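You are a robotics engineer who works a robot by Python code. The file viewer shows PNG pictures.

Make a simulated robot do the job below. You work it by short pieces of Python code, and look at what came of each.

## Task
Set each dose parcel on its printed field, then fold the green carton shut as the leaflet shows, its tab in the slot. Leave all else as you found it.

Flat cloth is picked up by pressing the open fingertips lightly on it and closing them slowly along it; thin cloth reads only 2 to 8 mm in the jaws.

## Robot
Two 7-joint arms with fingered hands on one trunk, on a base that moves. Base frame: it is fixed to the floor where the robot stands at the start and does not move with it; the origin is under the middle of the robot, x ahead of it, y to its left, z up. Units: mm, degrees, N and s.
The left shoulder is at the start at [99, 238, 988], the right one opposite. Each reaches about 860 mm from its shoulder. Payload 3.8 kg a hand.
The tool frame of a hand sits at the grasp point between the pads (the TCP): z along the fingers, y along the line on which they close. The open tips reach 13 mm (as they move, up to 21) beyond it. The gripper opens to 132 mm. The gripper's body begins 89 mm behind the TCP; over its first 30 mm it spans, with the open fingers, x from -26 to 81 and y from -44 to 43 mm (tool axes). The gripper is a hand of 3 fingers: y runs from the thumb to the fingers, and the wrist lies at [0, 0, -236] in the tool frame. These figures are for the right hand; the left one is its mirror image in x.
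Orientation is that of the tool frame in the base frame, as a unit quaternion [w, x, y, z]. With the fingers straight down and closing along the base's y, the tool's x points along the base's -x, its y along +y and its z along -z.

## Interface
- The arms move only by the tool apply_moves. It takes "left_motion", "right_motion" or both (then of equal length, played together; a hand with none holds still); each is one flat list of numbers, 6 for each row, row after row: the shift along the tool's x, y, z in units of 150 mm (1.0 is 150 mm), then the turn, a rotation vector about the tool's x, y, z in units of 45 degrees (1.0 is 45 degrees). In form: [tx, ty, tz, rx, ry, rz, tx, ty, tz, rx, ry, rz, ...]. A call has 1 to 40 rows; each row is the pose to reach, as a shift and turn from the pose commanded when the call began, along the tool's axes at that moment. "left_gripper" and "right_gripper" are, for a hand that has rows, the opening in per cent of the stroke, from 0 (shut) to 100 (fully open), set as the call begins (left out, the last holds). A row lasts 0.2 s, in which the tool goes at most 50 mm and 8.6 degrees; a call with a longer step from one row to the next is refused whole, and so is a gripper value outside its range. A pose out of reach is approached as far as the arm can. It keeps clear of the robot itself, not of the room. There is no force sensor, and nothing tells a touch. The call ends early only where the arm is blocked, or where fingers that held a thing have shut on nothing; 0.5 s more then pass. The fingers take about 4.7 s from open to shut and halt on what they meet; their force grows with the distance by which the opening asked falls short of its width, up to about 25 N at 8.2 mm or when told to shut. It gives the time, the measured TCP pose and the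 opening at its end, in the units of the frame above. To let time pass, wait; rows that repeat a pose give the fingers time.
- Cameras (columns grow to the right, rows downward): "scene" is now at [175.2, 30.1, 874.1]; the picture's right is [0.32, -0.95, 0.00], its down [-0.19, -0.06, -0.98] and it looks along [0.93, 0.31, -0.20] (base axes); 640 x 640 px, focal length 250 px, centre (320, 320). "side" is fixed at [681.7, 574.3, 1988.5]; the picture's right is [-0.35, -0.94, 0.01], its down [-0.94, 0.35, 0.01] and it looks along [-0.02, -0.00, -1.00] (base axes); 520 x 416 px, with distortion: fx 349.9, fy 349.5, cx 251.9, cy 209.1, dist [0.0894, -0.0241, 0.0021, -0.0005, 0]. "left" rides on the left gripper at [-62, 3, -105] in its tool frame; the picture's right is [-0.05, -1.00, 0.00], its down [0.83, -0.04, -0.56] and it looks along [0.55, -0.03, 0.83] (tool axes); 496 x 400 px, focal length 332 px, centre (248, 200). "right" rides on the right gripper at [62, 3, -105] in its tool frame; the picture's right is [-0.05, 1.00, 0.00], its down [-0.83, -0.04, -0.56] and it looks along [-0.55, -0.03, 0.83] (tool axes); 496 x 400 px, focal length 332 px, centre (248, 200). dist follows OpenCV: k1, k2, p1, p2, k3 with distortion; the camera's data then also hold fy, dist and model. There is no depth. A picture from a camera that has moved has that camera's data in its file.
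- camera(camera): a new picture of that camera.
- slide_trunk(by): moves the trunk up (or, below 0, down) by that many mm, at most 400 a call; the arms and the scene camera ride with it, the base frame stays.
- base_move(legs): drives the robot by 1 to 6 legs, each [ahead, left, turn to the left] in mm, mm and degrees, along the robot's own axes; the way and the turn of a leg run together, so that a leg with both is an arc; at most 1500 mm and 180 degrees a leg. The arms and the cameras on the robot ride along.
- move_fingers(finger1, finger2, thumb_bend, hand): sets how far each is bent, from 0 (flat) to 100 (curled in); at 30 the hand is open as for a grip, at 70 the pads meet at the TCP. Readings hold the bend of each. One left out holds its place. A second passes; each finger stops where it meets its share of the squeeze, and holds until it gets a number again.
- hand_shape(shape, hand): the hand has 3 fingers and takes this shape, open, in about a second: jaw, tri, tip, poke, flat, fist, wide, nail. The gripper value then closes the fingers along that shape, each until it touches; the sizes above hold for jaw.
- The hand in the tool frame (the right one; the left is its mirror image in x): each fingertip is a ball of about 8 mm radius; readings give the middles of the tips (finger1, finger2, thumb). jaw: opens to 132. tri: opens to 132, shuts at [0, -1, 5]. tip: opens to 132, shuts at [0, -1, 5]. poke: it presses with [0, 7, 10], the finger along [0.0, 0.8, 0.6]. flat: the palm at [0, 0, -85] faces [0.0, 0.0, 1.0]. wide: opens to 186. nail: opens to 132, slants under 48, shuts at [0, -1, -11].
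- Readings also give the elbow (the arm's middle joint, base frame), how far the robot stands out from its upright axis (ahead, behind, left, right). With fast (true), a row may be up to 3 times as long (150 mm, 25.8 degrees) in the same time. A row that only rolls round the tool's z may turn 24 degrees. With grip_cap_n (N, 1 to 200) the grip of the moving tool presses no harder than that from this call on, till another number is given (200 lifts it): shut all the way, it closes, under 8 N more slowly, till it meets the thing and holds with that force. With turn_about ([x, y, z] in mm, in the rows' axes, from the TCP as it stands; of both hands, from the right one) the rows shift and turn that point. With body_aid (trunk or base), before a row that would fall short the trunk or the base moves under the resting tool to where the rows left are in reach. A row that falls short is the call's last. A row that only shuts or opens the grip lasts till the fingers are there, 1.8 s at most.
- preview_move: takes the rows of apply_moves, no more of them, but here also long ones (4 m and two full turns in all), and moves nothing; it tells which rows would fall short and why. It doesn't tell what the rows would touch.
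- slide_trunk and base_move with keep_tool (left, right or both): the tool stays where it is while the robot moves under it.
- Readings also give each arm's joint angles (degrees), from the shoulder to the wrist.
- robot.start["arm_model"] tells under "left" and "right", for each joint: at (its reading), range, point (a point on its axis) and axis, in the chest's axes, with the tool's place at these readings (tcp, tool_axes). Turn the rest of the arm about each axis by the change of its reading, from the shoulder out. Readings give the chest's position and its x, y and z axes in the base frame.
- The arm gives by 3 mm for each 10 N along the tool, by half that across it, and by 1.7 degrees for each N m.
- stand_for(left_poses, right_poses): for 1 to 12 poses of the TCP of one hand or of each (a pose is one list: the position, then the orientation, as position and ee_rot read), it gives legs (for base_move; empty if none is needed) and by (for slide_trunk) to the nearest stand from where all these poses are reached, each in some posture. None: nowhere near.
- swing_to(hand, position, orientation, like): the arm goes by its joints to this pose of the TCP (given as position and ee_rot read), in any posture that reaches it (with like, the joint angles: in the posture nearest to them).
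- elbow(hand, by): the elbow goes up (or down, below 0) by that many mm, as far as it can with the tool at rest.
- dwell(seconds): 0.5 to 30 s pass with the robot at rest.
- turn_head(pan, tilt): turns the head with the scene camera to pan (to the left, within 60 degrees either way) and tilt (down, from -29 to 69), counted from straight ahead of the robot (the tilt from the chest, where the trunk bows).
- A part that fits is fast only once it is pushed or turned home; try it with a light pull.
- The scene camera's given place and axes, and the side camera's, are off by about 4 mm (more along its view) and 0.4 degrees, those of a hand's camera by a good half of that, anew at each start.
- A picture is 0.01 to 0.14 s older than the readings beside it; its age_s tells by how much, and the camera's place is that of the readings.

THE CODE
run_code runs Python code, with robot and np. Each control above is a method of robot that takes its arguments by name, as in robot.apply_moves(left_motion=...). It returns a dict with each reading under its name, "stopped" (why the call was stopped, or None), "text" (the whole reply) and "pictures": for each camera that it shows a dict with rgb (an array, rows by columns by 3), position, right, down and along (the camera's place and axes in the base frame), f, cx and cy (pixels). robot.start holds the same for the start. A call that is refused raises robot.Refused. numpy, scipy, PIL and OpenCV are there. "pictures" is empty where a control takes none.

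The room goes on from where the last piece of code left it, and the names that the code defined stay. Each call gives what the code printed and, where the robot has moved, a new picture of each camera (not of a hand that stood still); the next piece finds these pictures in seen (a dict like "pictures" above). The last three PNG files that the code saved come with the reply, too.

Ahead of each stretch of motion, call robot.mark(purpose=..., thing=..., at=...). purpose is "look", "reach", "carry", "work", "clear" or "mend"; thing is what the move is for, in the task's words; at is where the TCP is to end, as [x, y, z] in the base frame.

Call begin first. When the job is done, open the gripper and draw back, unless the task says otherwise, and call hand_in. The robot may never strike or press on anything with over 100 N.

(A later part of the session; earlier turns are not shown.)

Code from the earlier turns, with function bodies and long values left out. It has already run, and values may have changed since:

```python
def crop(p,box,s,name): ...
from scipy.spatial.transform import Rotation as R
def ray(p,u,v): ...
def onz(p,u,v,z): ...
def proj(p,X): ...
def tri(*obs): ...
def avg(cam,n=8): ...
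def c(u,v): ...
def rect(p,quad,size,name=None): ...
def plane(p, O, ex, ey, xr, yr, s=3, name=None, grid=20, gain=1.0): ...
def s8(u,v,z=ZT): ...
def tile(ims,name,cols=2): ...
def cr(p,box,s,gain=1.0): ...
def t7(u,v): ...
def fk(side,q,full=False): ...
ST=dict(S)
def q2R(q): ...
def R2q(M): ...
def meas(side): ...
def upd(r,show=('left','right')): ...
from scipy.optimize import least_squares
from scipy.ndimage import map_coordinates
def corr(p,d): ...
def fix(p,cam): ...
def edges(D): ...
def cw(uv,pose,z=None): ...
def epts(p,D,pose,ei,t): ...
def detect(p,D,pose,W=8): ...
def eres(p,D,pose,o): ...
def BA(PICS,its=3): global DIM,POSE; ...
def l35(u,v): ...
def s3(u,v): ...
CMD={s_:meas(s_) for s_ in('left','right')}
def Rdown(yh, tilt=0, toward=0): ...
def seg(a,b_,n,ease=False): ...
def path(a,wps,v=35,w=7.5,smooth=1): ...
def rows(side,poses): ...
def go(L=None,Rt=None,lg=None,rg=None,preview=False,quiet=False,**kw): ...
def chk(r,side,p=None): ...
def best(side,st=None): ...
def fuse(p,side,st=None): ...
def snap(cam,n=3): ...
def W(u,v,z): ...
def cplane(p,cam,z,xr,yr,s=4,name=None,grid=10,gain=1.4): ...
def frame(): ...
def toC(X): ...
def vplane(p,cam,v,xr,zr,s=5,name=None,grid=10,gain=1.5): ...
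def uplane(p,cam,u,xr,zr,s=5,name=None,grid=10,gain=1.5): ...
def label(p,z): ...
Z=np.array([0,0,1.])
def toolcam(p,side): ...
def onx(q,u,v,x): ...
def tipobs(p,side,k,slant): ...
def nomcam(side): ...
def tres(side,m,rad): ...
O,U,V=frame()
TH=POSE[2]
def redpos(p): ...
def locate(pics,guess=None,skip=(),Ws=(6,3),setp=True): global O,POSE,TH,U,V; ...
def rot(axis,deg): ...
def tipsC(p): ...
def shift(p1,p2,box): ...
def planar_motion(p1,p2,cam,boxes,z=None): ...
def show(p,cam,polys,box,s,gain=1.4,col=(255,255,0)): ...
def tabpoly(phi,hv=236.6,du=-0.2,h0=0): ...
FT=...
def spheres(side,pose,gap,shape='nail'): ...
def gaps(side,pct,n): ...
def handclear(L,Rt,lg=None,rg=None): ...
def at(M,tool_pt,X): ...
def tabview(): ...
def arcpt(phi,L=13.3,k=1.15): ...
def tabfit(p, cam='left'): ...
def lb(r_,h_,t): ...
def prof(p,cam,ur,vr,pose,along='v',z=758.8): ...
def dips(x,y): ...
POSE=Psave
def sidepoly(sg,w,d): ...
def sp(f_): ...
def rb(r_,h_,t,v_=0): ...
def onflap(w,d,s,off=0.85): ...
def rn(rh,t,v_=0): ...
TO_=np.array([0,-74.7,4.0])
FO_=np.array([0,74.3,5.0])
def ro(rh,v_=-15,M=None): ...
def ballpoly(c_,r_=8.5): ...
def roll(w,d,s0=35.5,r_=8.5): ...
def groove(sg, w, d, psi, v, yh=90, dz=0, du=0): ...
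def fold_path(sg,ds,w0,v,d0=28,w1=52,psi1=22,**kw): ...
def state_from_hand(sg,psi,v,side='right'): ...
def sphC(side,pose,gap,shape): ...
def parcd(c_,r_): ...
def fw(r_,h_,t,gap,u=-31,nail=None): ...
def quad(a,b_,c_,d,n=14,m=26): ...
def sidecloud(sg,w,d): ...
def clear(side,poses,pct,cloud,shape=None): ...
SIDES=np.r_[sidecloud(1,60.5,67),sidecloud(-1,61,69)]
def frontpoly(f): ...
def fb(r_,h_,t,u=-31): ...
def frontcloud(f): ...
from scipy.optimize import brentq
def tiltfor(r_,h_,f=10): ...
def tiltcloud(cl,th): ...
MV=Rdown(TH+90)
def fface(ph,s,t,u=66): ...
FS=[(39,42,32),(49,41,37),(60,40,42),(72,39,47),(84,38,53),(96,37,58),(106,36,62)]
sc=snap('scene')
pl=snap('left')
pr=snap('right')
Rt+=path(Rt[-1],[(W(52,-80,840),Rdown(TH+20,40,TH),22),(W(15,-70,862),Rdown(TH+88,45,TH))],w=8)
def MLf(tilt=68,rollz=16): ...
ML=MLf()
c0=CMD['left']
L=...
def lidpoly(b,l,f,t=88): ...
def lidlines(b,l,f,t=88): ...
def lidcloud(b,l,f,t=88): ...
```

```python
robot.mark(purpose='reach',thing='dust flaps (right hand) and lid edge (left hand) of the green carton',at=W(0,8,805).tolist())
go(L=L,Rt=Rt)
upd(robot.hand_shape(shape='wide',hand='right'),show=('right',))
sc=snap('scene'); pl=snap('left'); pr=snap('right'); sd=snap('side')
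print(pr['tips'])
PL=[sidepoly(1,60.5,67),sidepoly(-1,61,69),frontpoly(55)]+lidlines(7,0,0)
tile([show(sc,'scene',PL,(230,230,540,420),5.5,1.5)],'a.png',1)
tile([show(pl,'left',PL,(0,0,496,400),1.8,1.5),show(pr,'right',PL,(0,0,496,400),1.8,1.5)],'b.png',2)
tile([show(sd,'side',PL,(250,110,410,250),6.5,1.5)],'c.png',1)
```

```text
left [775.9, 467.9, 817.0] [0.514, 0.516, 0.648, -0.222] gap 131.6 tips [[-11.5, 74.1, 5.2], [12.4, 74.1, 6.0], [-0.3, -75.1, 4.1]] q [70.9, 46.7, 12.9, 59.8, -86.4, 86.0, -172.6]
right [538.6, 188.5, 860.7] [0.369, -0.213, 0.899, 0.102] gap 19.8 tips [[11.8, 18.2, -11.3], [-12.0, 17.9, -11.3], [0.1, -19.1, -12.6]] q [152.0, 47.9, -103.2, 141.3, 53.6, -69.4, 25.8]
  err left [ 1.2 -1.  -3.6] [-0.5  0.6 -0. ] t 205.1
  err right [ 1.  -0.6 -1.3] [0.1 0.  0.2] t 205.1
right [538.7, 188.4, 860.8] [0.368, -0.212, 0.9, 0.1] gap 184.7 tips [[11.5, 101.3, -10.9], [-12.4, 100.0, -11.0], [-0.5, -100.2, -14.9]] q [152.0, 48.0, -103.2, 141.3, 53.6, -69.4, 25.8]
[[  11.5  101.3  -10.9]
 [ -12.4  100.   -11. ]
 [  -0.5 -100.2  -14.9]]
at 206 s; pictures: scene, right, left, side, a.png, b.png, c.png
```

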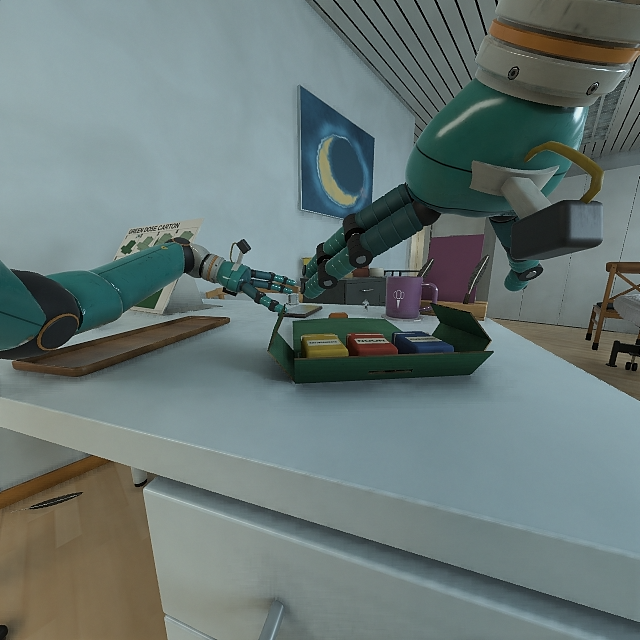

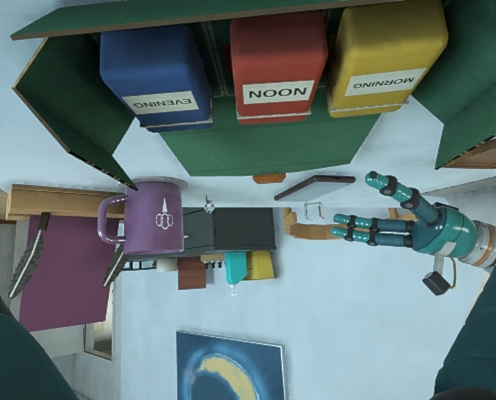

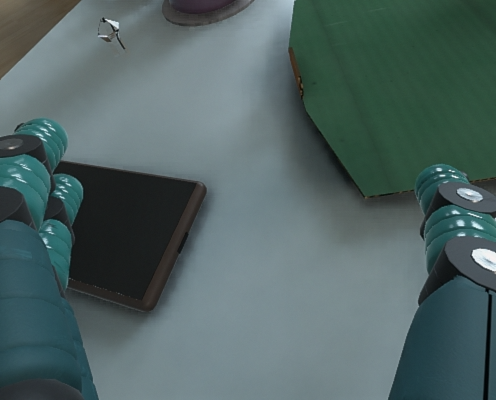

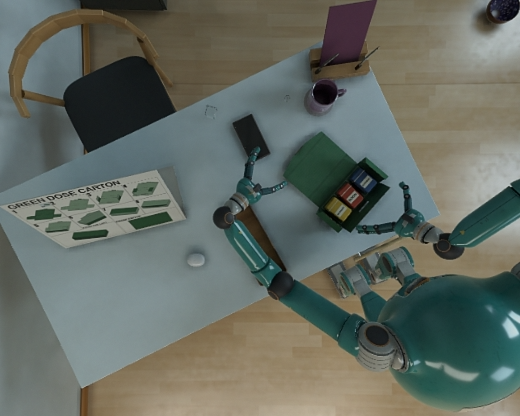

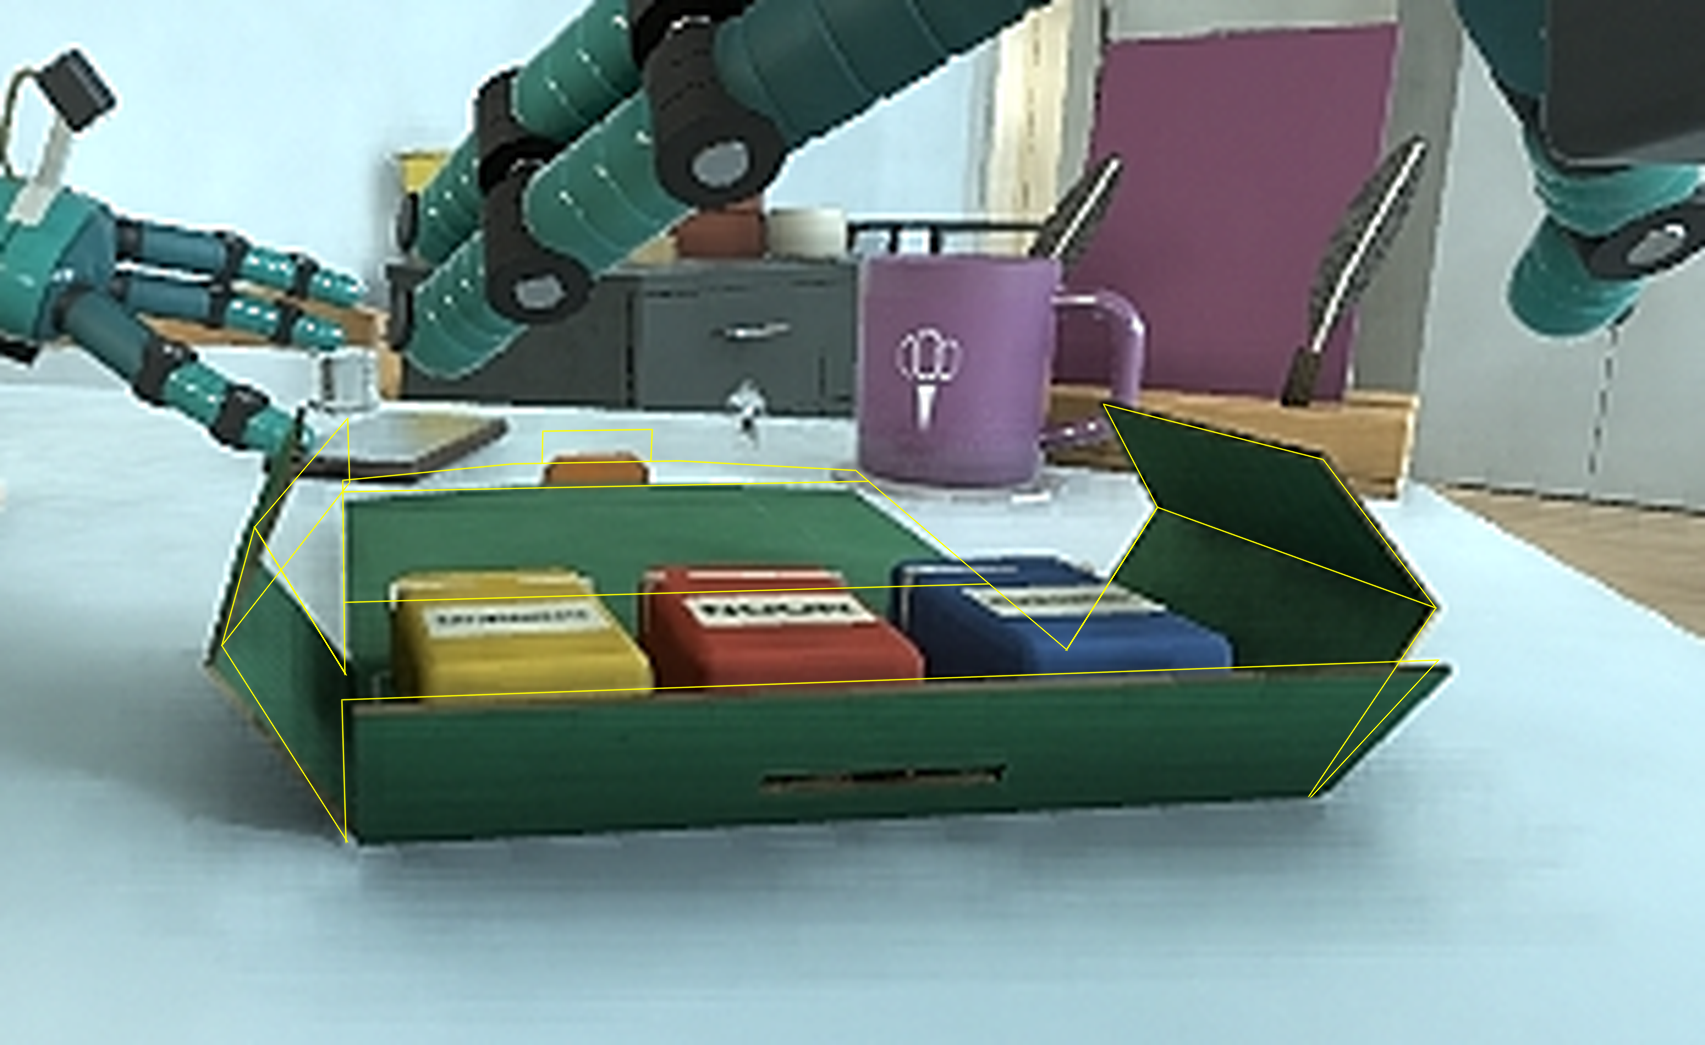

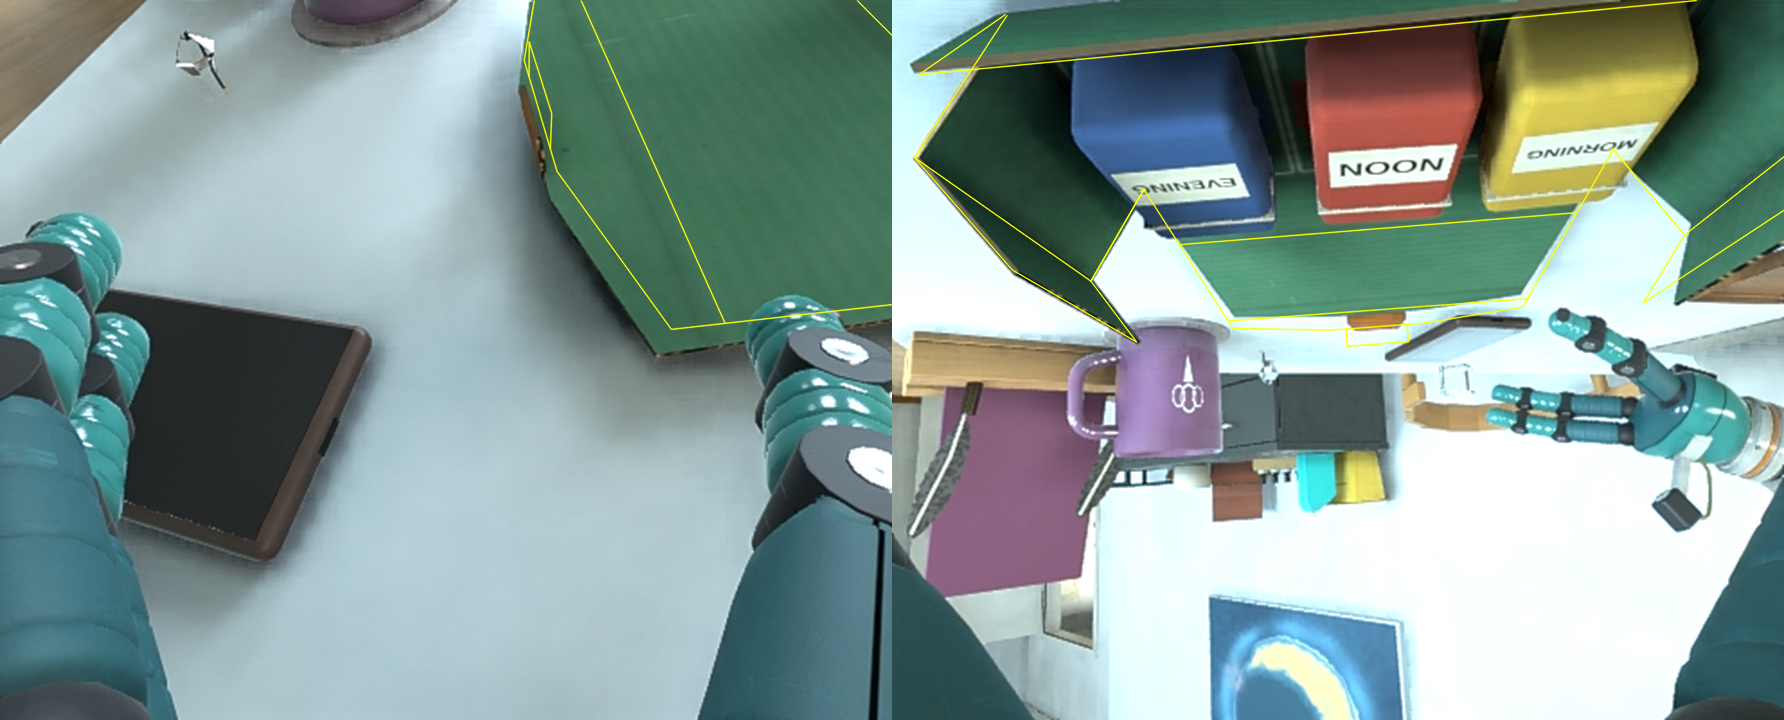

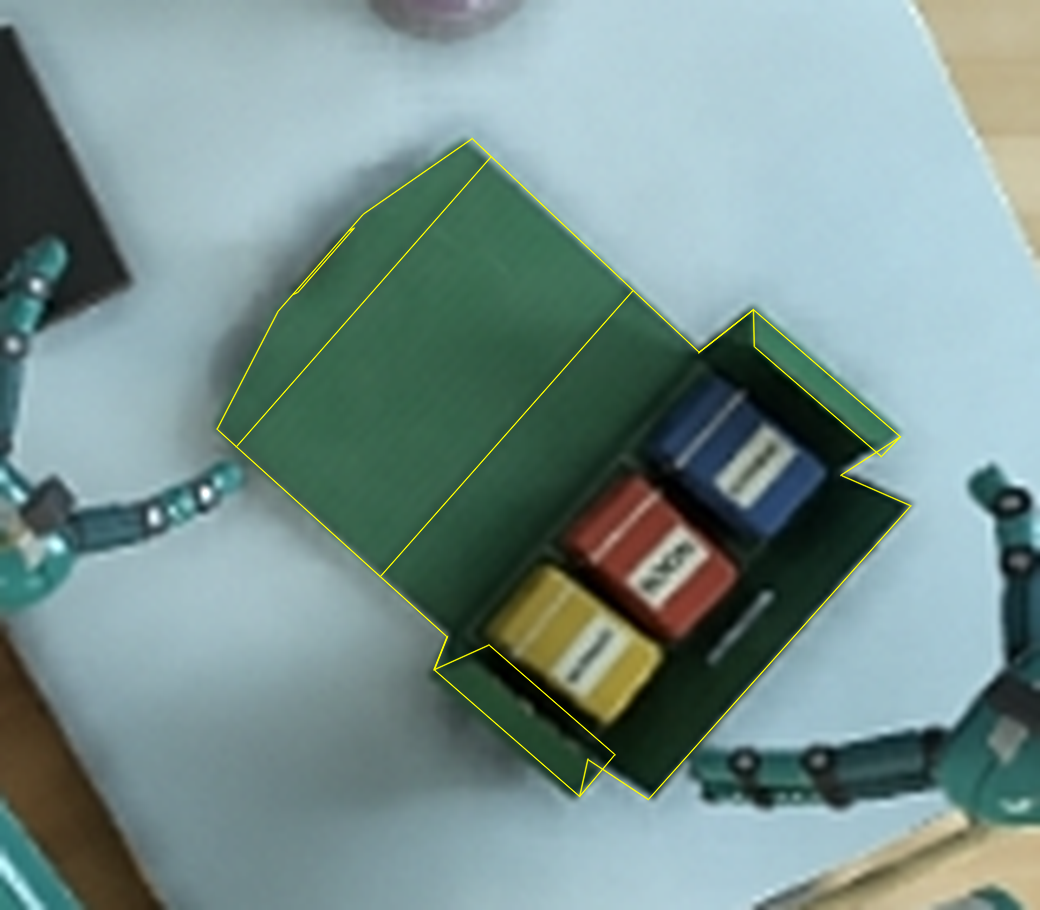

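```python
def ik(side,pose,ez,q0):
    Rc=np.array(ST['chest axes']).T; pc=np.array(ST['chest position'])
    def f(q):
        p,M,pts=fk(side,q,True)
        return np.r_[Rc@p+pc-pose[0],100*R.from_matrix((Rc@M).T@pose[1]).as_rotvec(),0.3*((Rc@pts[3]+pc)[2]-ez)]
    s=least_squares(f,q0); return s.x.round(0),round(s.cost,1),(Rc@fk(side,s.x,True)[2][3]+pc).round(0)
for nm,pose in[('now',CMD['left']),('entry',at(ML,TO_,W(-92,200,768))),('mid',at(ML,TO_,W(-85,58,830))),('end',at(ML,TO_,W(-70,-25,818)))]:
    q=ST['left_joint angles']
    for ez in(850,900,950,1000,1050):
        q,c_,e=ik('left',pose,ez,q); print(nm,ez,q,c_,e)
# general silhouette fit of pose and fold angles
def model(x):
    # x: px,py,th, wr,dr, wl,dl, f, b,l,fl, tilt
    E=[]
    def add(p,idx,cen):
        for i,j in idx: E.append((np.array(p[i],float),np.array(p[j],float),np.array(cen,float)))
    for sg,w,d in((1,x[3],x[4]),(-1,x[5],x[6])):
        p=np.array(sidepoly(sg,w,d)); add(p,[(0,1),(4,5),(1,4),(0,5)],p[[0,1,4,5]].mean(0)); add(p,[(1,2),(2,3),(3,4)],p[1:5].mean(0))
    p=np.array(frontpoly(x[7])); add(p,[(0,1),(1,2),(2,3),(3,0)],p.mean(0))
    p=np.array(lidpoly(x[8],x[9],x[10])); add(p,[(0,1),(12,13)],p[[0,1,12,13]].mean(0)); add(p,[(1,2),(11,12)],p[[1,2,11,12]].mean(0)); add(p,[(2,3),(3,4),(9,10),(10,11)],p[[2,4,9,11]].mean(0))
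    return E
def toW(x,P):
    th=np.radians(x[2]); P=tiltcloud(np.atleast_2d(P),x[11])
    return np.array([x[0],x[1],POSE[3]])+P[:,:1]*[np.sin(th),-np.cos(th),0]+P[:,1:2]*[np.cos(th),np.sin(th),0]+P[:,2:3]*Z
def det2(p,x,W_):
    img=p['rgb'].astype(float); H,Wd=img.shape[:2]; ss=np.arange(-W_-4,W_+4.01,0.25); out=[]
    for i,(a,b_,cen) in enumerate(model(x)):
        Ln=np.linalg.norm(b_-a)
        for s_ in np.arange(4,Ln-3,4):
            X=toW(x,np.array([a+(b_-a)*s_/Ln,a+(b_-a)*(s_+1)/Ln,cen]))
            if ((X-p['position'])@p['along']).min()<30: continue
            q=proj(p,X); tt=q[1]-q[0]; tt/=np.linalg.norm(tt); nn=np.array([tt[1],-tt[0]]); nn*=-np.sign((q[2]-q[0])@nn)
            if not(W_<q[0,0]<Wd-W_ and W_<q[0,1]<H-W_): continue
            pp=q[0]+ss[:,None]*nn-0.5
            col=np.stack([map_coordinates(img[...,c_],[pp[:,1],pp[:,0]],order=1,mode='nearest') for c_ in range(3)],1)
            lum=col@[.3,.59,.11]; g=np.gradient(lum); j=16+np.argmax(g[16:-16]); ci=col[j-14:j-9].mean(0); co=col[j+10:j+15].mean(0)
            if not(ci[1]>1.2*ci[0] and ci[1]>1.08*ci[2] and co[0]>1.8*ci[0] and co[0]>0.72*co[1] and co[2]>0.95*co[1]): continue
            mid=(ci+co)@[.3,.59,.11]/2; sg_=lum[j-5:j+6]
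            if not(sg_[0]<mid<sg_[-1]): continue
            m=np.argmax(sg_>mid); s0=ss[j-5+m-1]+0.25*(mid-sg_[m-1])/(sg_[m]-sg_[m-1])
            out.append([i,s_/Ln,*(q[0]+s0*nn),*nn])
    return np.array(out)
def fitall(pics,x0,free=range(12),Ws=(5,2.5),setp=True):
    global POSE,O,U,V,TH,XS
    x=np.array(x0,float); free=list(free)
    for W_ in Ws:
        ob=[(fix(p,c_),det2(fix(p,c_),x,W_ if c_ in('side','scene') else 2.5*W_)) for c_,p in pics]; n=[len(o[1]) for o in ob]; ob=[o for o in ob if len(o[1])]
        def res(y):
            xx=x.copy(); xx[free]=y; E=model(xx); A=np.array([e[0] for e in E]); B=np.array([e[1] for e in E]); r=[]
            for p,o in ob:
                i=o[:,0].astype(int); X=toW(xx,A[i]+(B[i]-A[i])*o[:,1:2]); sc_=((X-p['position'])@p['along'])/p['f']
                r.append(((o[:,2:4]-proj(p,X))*o[:,4:6]).sum(1)*sc_-0.6)
            return np.concatenate(r+[(y-x[free])*0.05])
        s=least_squares(res,x[free],loss='soft_l1',f_scale=0.5); x[free]=s.x
    print('pose',x[:3].round(2).tolist(),'R',x[3:5].round(1),'L',x[5:7].round(1),'front',x[7].round(1),'back/lid/flap',x[8:11].round(1),'tilt',x[11].round(1),'n',n,'rms',s.fun.std().round(2))
    if setp: POSE=np.r_[x[:3],POSE[3:]]; O,U,V=frame(); TH=POSE[2]; XS=x
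    return x
def PLx(x=None):
    x=XS if x is None else x
    return [tiltcloud(np.array(p,float),x[11]) for p in [sidepoly(1,x[3],x[4]),sidepoly(-1,x[5],x[6]),frontpoly(x[7])]+lidlines(*x[8:11])]
fitall([('scene',sc),('side',sd),('left',pl),('right',pr)],[*POSE[:3],61,67,54,66,53,5,0,0,1])
tile([show(sc,'scene',PLx(),(230,260,540,400),5.5,1.5)],'a.png',1)
```

```text
now 850 [  70.   54.    1.   60.  -74.   79. -174.] 0.0 [385. 596. 850.]
now 900 [  73.   67.  -25.   61.  -49.   66. -181.] 0.0 [373. 630. 900.]
now 950 [  84.   75.  -53.   61.  -25.   59. -192.] 0.0 [375. 642. 950.]
now 1000 [ 102.   79.  -88.   62.   -0.   56. -205.] 0.0 [ 387.  637. 1000.]
now 1050 [ 124.   75. -129.   61.   30.   60. -221.] 0.0 [ 412.  611. 1050.]
entry 850 [  71.   54.   -9.   58.  -69.   72. -178.] 0.0 [390. 591. 850.]
entry 900 [  77.   65.  -36.   58.  -42.   61. -186.] 0.0 [387. 619. 900.]
entry 950 [  89.   72.  -66.   59.  -16.   55. -198.] 0.0 [395. 627. 950.]
entry 1000 [ 108.   73. -102.   59.   13.   54. -214.] 0.0 [ 413.  615. 1000.]
entry 1050 [ 127.   63. -149.   58.   52.   64. -231.] 0.0 [ 450.  567. 1050.]
mid 850 [  49.   65.   -2.  105.  -70.   55. -150.] 0.0 [293. 654. 850.]
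mid 900 [  51.   76.  -12.  105.  -58.   45. -156.] 0.0 [290. 675. 900.]
mid 950 [  57.   85.  -26.  105.  -43.   37. -166.] 0.0 [291. 685. 950.]
mid 1000 [  73.   93.  -49.  106.  -23.   31. -182.] 0.0 [ 298.  685. 1000.]
mid 1050 [ 107.   96.  -91.  107.    0.   29. -203.] 0.0 [ 310.  676. 1050.]
end 850 [  40.   67.   -2.  123.  -79.   45. -138.] 0.0 [256. 667. 850.]
end 900 [  41.   78.   -9.  123.  -70.   34. -142.] 0.0 [258. 685. 900.]
end 950 [  46.   87.  -20.  123.  -58.   25. -151.] 0.0 [264. 694. 950.]
end 1000 [  61.   95.  -40.  124.  -35.   17. -170.] 0.0 [ 274.  693. 1000.]
end 1050 [ 101.  100.  -87.  125.    3.   14. -208.] 0.0 [ 288.  683. 1050.]
pose [593.69, 234.55, 28.94] R [61.6 66.7] L [53.7 62.5] front 52.4 back/lid/flap [ 3.6 -0.3 -0.2] tilt -0.4 n [209, 271, 14, 154] rms 1.72
at 206 s; pictures: a.png
```

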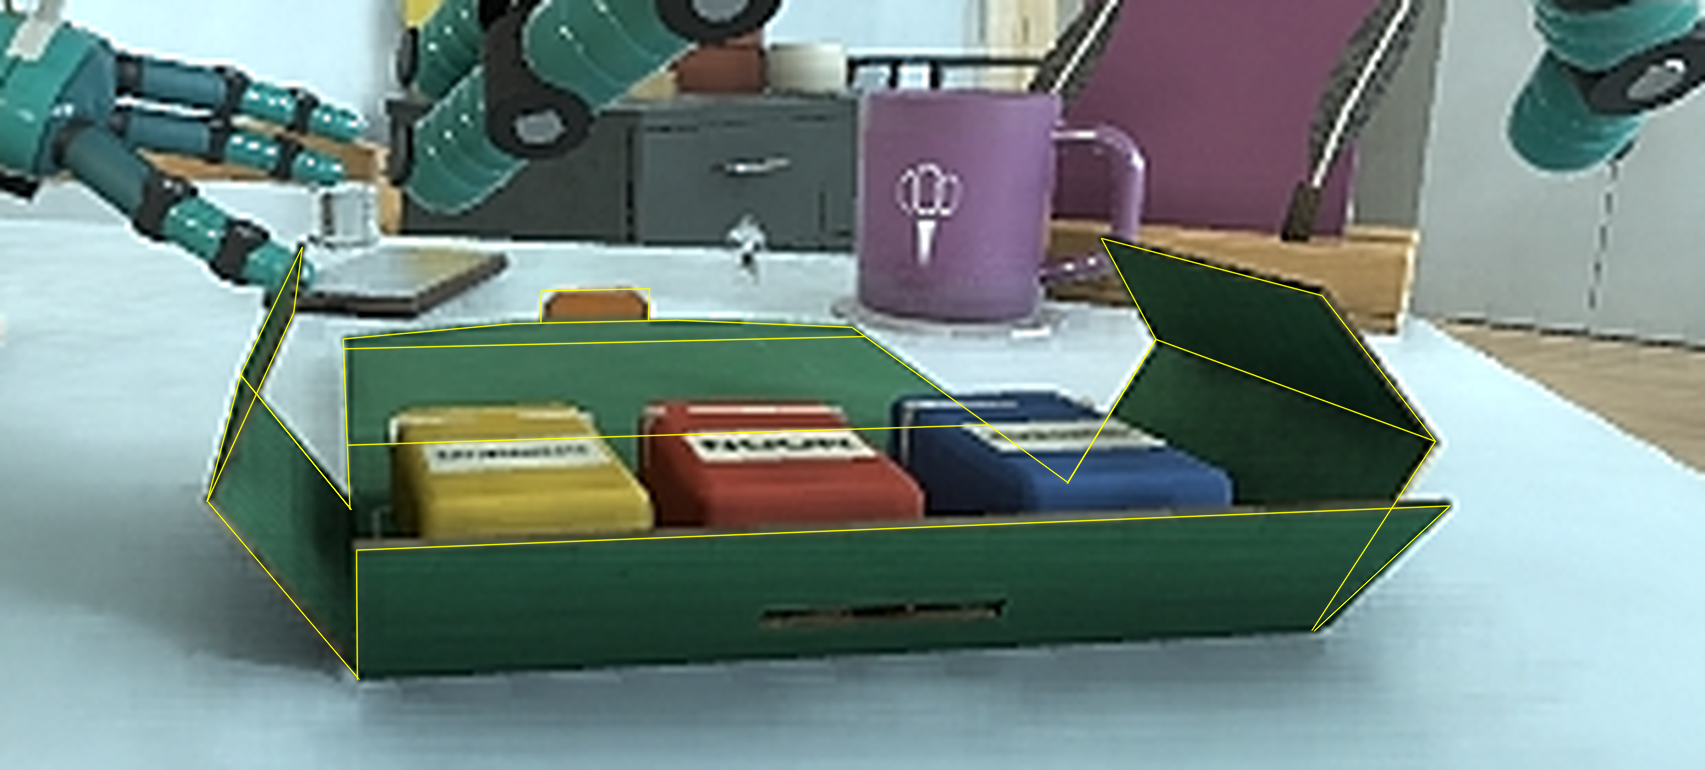

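```python
def MLf(tilt=68,rollz=16,yaw=0): return rot(Z,yaw)@Rdown(TH,tilt,TH-90)@rot([0,0,1],rollz)
for tilt,rl,yw in[(68,12,0),(60,14,0),(55,15,0),(50,16,0),(60,14,-15),(60,14,15),(55,15,-10)]:
    M=MLf(tilt,rl,yw); print(tilt,rl,yw,'fingers',toC(W(0,0,0)+M@(np.array([12,74.3,5])-TO_)))
    for nm,X in[('entry',W(-55,232,766)),('mid',W(-88,58,830))]:
        for ez in(860,910):
            print('   ',nm,*ik('left',at(M,TO_,X),ez,ST['left_joint angles']))
```

```text
68 12 0 fingers [  8.1 148.2  17.5]
    entry [  83.   41.    7.   39.  -91.   81. -180.] 0.0 [445. 528. 860.]
    entry [  89.   57.  -45.   40.  -39.   65. -188.] 0.0 [437. 572. 910.]
    mid [  48.   68.   -3.  105.  -67.   52. -148.] 0.0 [288. 661. 860.]
    mid [  51.   78.  -14.  105.  -55.   43. -155.] 0.0 [286. 680. 910.]
60 14 0 fingers [ 13.1 147.5  20.6]
    entry [  87.   33.   28.   43. -121.   91. -179.] 0.0 [463. 492. 860.]
    entry [  89.   55.  -35.   43.  -59.   68. -179.] 0.0 [441. 567. 910.]
    mid [  54.   66.   -3.  105.  -78.   62. -139.] 0.0 [309. 652. 860.]
    mid [  56.   76.  -13.  105.  -68.   51. -143.] 0.0 [303. 673. 910.]
55 15 0 fingers [ 16.3 147.   21.5]
    entry [  88.   32.   27.   45. -126.   93. -177.] 1.2 [466. 486. 863.]
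    entry [  89.   53.  -30.   43.  -71.   71. -175.] 0.0 [447. 559. 910.]
    mid [  58.   64.   -3.  105.  -83.   69. -136.] 0.0 [325. 644. 860.]
    mid [  60.   75.  -14.  106.  -74.   57. -138.] 0.0 [316. 667. 910.]
50 16 0 fingers [ 19.8 146.5  22. ]
    entry [  89.   32.   26.   47. -131.   94. -176.] 4.9 [470. 480. 867.]
    entry [  91.   50.  -24.   44.  -83.   75. -171.] 0.0 [454. 547. 910.]
    mid [  62.   62.   -3.  105.  -87.   76. -133.] 0.0 [342. 634. 860.]
    mid [  64.   73.  -15.  105.  -79.   64. -134.] 0.0 [331. 660. 910.]
60 14 -15 fingers [ 50.8 139.1  20.6]
    entry [  92.   34.   26.   33. -120.   92. -190.] 150.2 [476. 487. 887.]
    entry [  98.   36.   25.   21. -122.   91. -195.] 70.9 [486. 490. 920.]
    mid [  65.   61.   -8.   92.  -70.   75. -155.] 0.0 [355. 626. 860.]
    mid [  69.   72.  -23.   93.  -57.   64. -161.] 0.0 [348. 650. 910.]
60 14 15 fingers [-25.5 145.8  20.6]
    entry [  72.   56.  -16.   68.  -82.   56. -153.] 0.0 [388. 599. 860.]
    entry [  79.   67.  -39.   68.  -62.   44. -158.] 0.0 [387. 623. 910.]
    mid [  44.   68.    3.  118.  -94.   54. -117.] 0.0 [271. 667. 860.]
    mid [  44.   78.   -4.  118.  -88.   43. -117.] 0.0 [265. 686. 910.]
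55 15 -10 fingers [ 41.6 142.   21.5]
    entry [  91.   33.   25.   38. -125.   93. -185.] 70.8 [475. 484. 881.]
    entry [  97.   36.   24.   26. -126.   92. -191.] 13.5 [486. 487. 916.]
    mid [  64.   61.   -6.   97.  -77.   76. -147.] 0.0 [353. 627. 860.]
    mid [  67.   72.  -19.   97.  -66.   65. -151.] 0.0 [344. 653. 910.]
at 206 s; pictures: none, as the robot has not moved
```

```python
TW=np.array([0,-100.5,-14.5]); FW=np.array([12,101,-11.])
FT['wide']=(np.r_[FT['jaw'][0],185],np.r_[FT['jaw'][1],[[[62,-56],[86,-33],[101,-11],[-62,-54],[-85,-32],[-100.5,-14.5]]]])
def hold(Tu,Th,Fh,v=-2,tilt=50,T_=None,F_=None):
    T_=TW if T_ is None else np.array(T_,float); F_=FW if F_ is None else np.array(F_,float); M0=Rdown(TH+90,tilt,TH)
    a=brentq(lambda a:(rot(V,a)@M0@(F_-T_))[2]-(Fh-Th),-40,40)
    return at(rot(V,a)@M0,T_,W(Tu,v,760.2+Th))
Rt=path(CMD['right'],[(*hold(121,88,100),24)])+[hold(*x) for x in[(116,77,92),(109,73.5,89),(98,74,87),(87,72,86),(77,68,84)]]
clear('right',Rt,None,np.r_[sidecloud(1,61.6,66.7),sidecloud(-1,53.7,62.5),frontcloud(52)])
go(Rt=Rt+[hold(100,45,45)],preview=True)
go(Rt=Rt)
sc=snap('scene'); pr=snap('right'); sd=snap('side'); print(tipsC(pr))
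x=XS.copy(); x[3:5]=[85,70]
fitall([('scene',sc),('side',sd),('right',pr)],x)
tile([show(sc,'scene',PLx(),(230,240,540,400),5.5,1.5)],'a.png',1)
```

```text
0: p73 c33.5thdT z96 | 1: p67 c23.8thdT z91 | 2: p64 c20.5thdT z86 | 3: p60 c17.8thd z80 | 4: p48 c6.5thd z69 | 5: p41 c-0.9thd z66 | 6: p39 c-5.0thdT z66 | 7: p35 c4.0thdT z64 | 8: p31 c9.0f1dT z60
10 rows: every row is in reach
right fingertips at the last pose, as now bent (base frame): [[538.0, 321.0, 804.0], [553.0, 325.0, 823.0], [640.0, 146.0, 805.0]]
right [589.1, 260.3, 831.6] [0.392, -0.199, 0.883, 0.163] gap 186.1 tips [[12.4, 102.8, -12.6], [-12.3, 102.4, -13.3], [0.1, -101.9, -15.7]] q [142.1, 40.5, -103.3, 127.0, 40.2, -64.4, 26.9]
  err right [-1.   0.5 -1. ] [-0.3  0.   0. ] t 208.2
[[-127.    -9.3  843.6]
 [-124.1    6.1  862.7]
 [  77.4   -3.8  828. ]]
pose [593.56, 234.4, 29.06] R [84.3 72.1] L [54.  61.6] front 52.4 back/lid/flap [ 4.2 -0.7 -0.3] tilt -0.2 n [224, 220, 114] rms 1.96
at 208 s; pictures: scene, right, side, a.png
```

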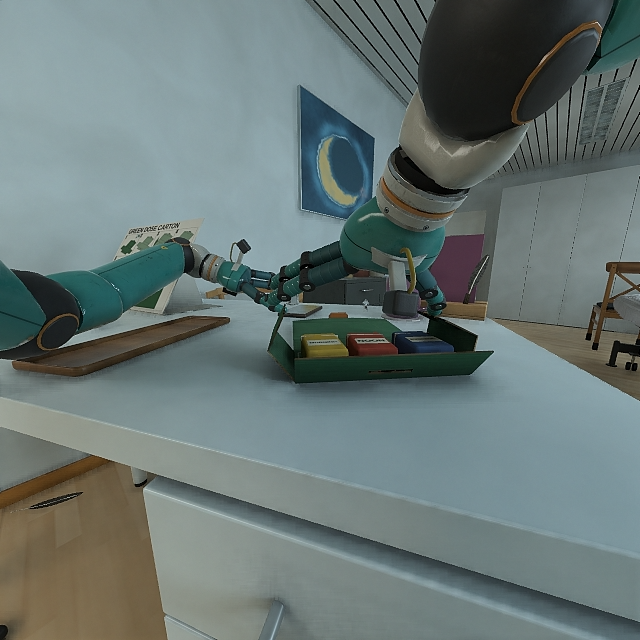

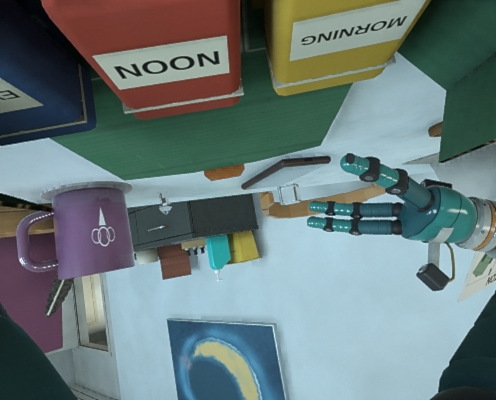

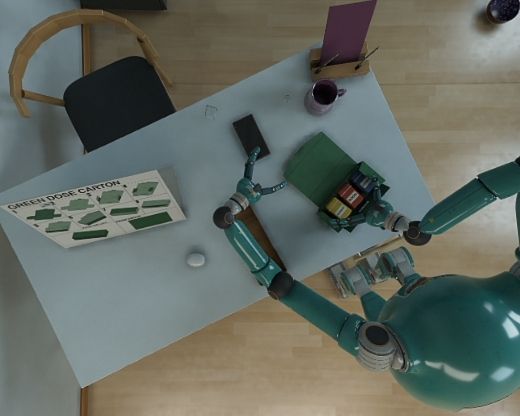

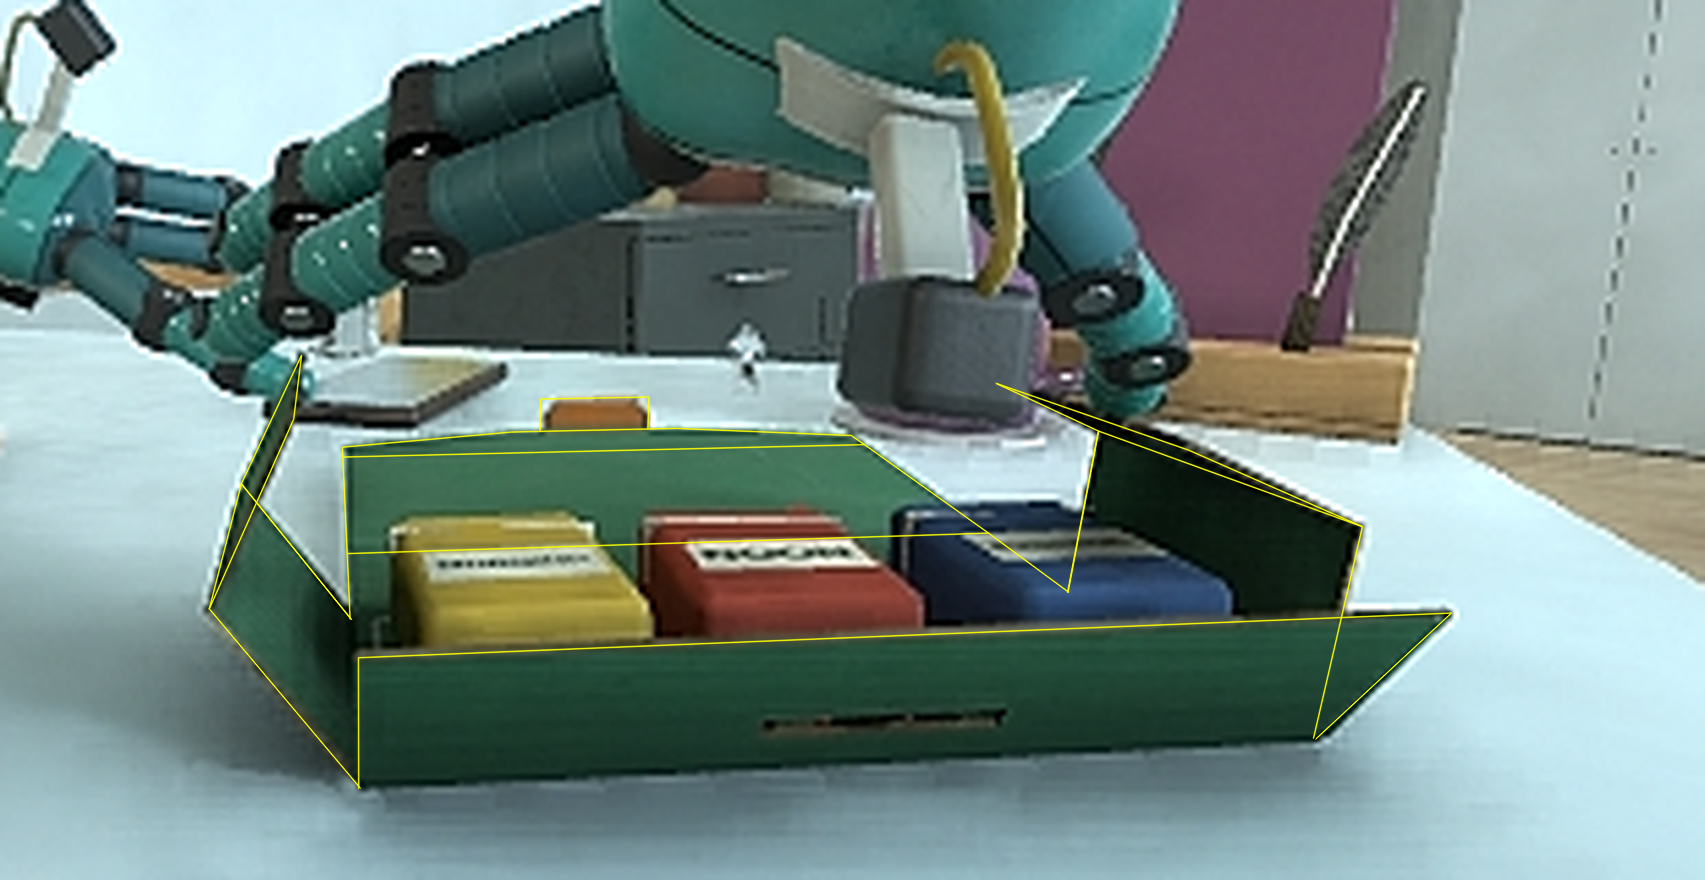

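```python
TW=np.array([0,-101.9,-15.7]); FW=np.array([12.4,102.8,-12.6])
robot.mark(purpose='work',thing='side walls and dust flaps of the green carton',at=W(0,-5,808).tolist())
go(Rt=[hold(*x) for x in[(80,69,77),(84,70,72.5),(93,71,72.5),(102.3,69.5,70.5)]])
def wtips(g):
    y=g/2; zt=np.interp(g,[131,160,186],[4,-4.5,-15.7]); zf=np.interp(g,[131,160,186],[5,-2.5,-12.6])
    return dict(T_=[0,-y-8.9,zt],F_=[12.2,y+9.3,zf])
Rt=[]
for g,h in[(181,68),(175,66),(169,64),(163,62),(160,60)]: Rt.append(hold(g/2+9.1,h,h,**wtips(g)))
go(Rt=Rt,rg=86)
sc=snap('scene'); pr=snap('right'); sd=snap('side'); print(tipsC(pr))
x=XS.copy(); x[3:7]=[74,96,74,96]
fitall([('scene',sc),('side',sd),('right',pr)],x)
tile([show(sc,'scene',PLx(),(230,240,540,400),5.5,1.5)],'a.png',1)
tile([show(sd,'side',PLx(),(290,140,410,250),7,1.5),cr(sd,(290,140,410,250),7,1.5)],'c.png',2)
```

```text
right [604.0, 238.4, 825.9] [0.401, -0.213, 0.881, 0.133] gap 186.1 tips [[12.4, 102.8, -12.6], [-12.3, 102.4, -13.3], [0.1, -101.9, -15.7]] q [142.8, 42.3, -106.3, 127.6, 39.5, -64.1, 24.4]
  err right [ 1.7 -0.9  0.1] [ 0.1  0.2 -0.2] t 209.3
right [595.0, 233.7, 822.2] [0.401, -0.215, 0.881, 0.13] gap 158.0 tips [[11.7, 85.9, -3.2], [-12.2, 85.5, -2.9], [-0.3, -82.1, 0.6]] q [142.6, 42.0, -106.4, 129.1, 38.9, -65.8, 25.3]
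  err right [ 0.1 -1.2 -0.4] [-0.3  0.1 -0.1] t 210.8
[[-85.1  -8.6 820.1]
 [-83.7   7.1 838.1]
 [ 83.    1.7 817.4]]
pose [593.81, 234.8, 28.91] R [89.  84.5] L [80.3 85.4] front 52.2 back/lid/flap [ 4.1 -1.   0.3] tilt -0.4 n [161, 197, 105] rms 1.3
at 211 s; pictures: scene, right, side, a.png, c.png
```

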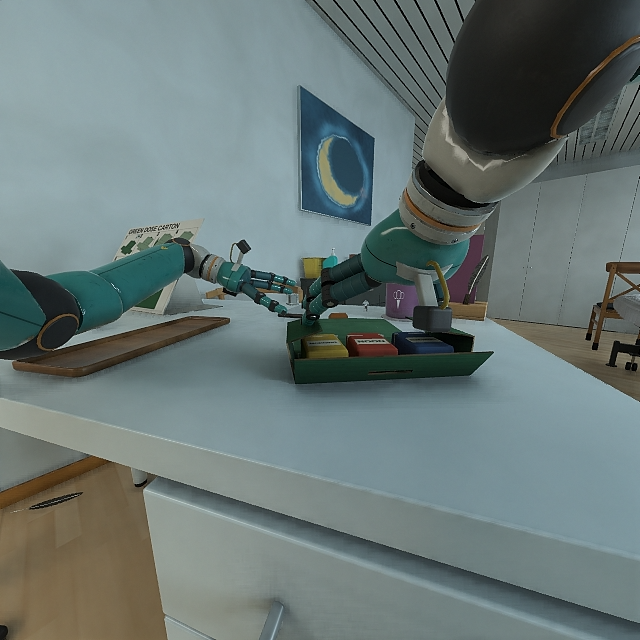

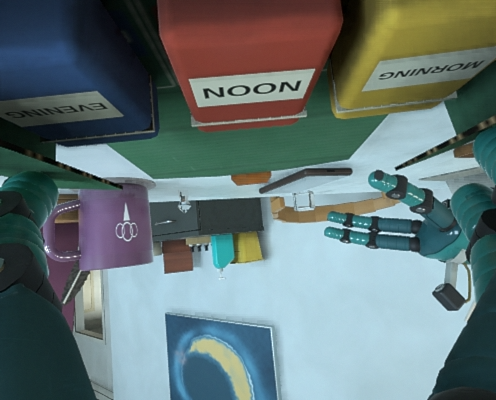

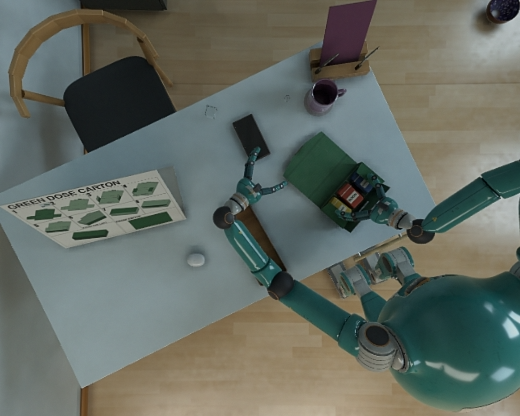

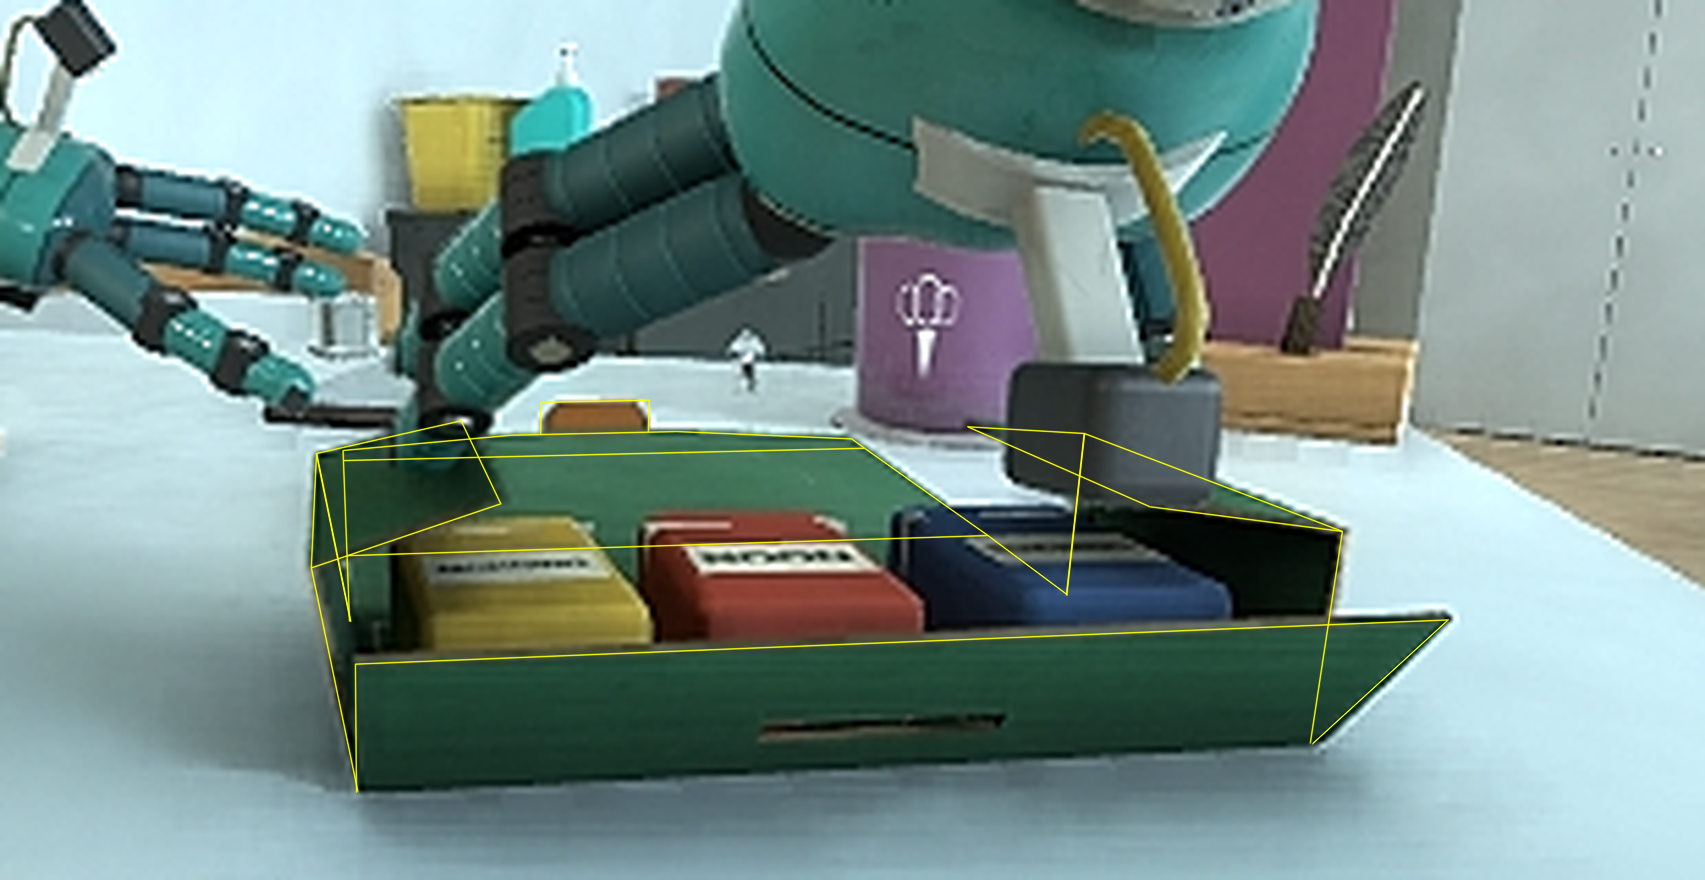

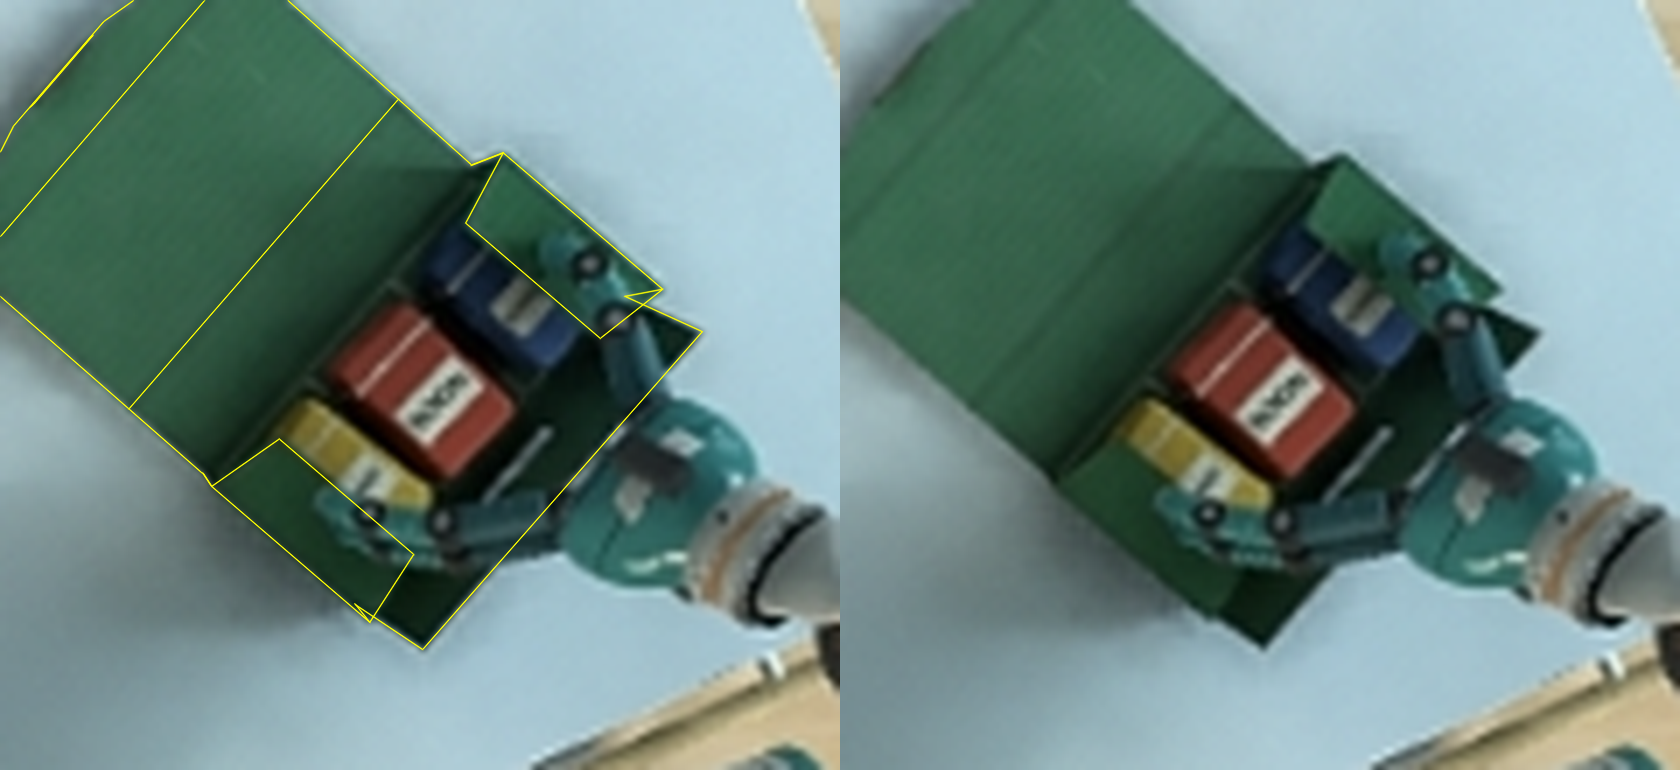

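```python
TW=np.array([0,-79.8,1.7]); FW=np.array([12,83.5,-1.7])
Rt=[hold(83+0.2*i,th,fh,v=0.5) for i,(th,fh) in enumerate([(55,56.5),(52.5,52.5),(50.5,48.5),(48.3,45.3)])]
M1=MLf(56,18,13)
robot.mark(purpose='reach',thing='lid of the green carton',at=at(M1,TO_,W(-113,226,766))[0].tolist())
L=seg(CMD['left'],at(M1,TO_,W(-117,227,773)),4)
go(L=L,Rt=Rt,preview=True)
go(L=L,Rt=Rt,rg=83.5); print(ST['left_elbow'])
sc=snap('scene'); pr=snap('right'); pl=snap('left'); sd=snap('side'); print(tipsC(pr),tipsC(pl))
x=XS.copy(); x[3:7]=[89,116,87,116]
fitall([('scene',sc),('side',sd),('right',pr),('left',pl)],x)
tile([show(sc,'scene',PLx(),(200,240,540,400),5.5,1.5)],'a.png',1)
tile([cplane(pl,'left',769,(-150,-50),(170,260),8),show(pr,'right',PLx(),(200,60,496,260),3.5,1.5)],'b.png',2)
```

```text
4 rows: every row is in reach
left fingertips at the last pose, as now bent (base frame): [[862.0, 514.0, 818.0], [859.0, 527.0, 799.0], [737.0, 446.0, 772.0]]
right fingertips at the last pose, as now bent (base frame): [[547.0, 300.0, 805.0], [561.0, 306.0, 823.0], [634.0, 161.0, 809.0]]
left [796.2, 486.7, 794.1] [0.454, 0.482, 0.739, -0.123] gap 131.6 tips [[-11.5, 74.1, 5.2], [12.4, 74.1, 6.0], [-0.3, -75.1, 4.1]] q [68.7, 49.2, 7.2, 68.3, -98.5, 76.9, -158.9]
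right [597.3, 230.7, 812.7] [0.407, -0.222, 0.879, 0.116] gap 153.5 tips [[12.0, 85.9, -2.6], [-11.3, 84.7, -0.8], [-0.7, -86.5, -2.2]] q [141.6, 41.0, -107.5, 129.1, 37.4, -67.4, 25.3]
  err left [ 1.  -0.6 -0.3] [-0.1 -0.1 -0.2] t 212.3
  err right [ 2.3 -0.3  1.2] [-0.1 -0.1  0.1] t 212.3
[385.7, 582.6, 832.5]
[[-81.4 -10.  806.4]
 [-79.8   6.4 823.1]
 [ 91.2  -1.5 811.9]] [[-114.8  369.2  819.3]
 [-128.1  373.7  800. ]
 [-115.5  226.9  772.9]]
pose [593.55, 235.06, 28.83] R [ 75.2 111.2] L [ 84.2 118.1] front 51.8 back/lid/flap [ 4.6 -1.7  0.6] tilt -0.4 n [161, 214, 67, 0] rms 1.74
at 212 s; pictures: scene, right, left, side, a.png
```

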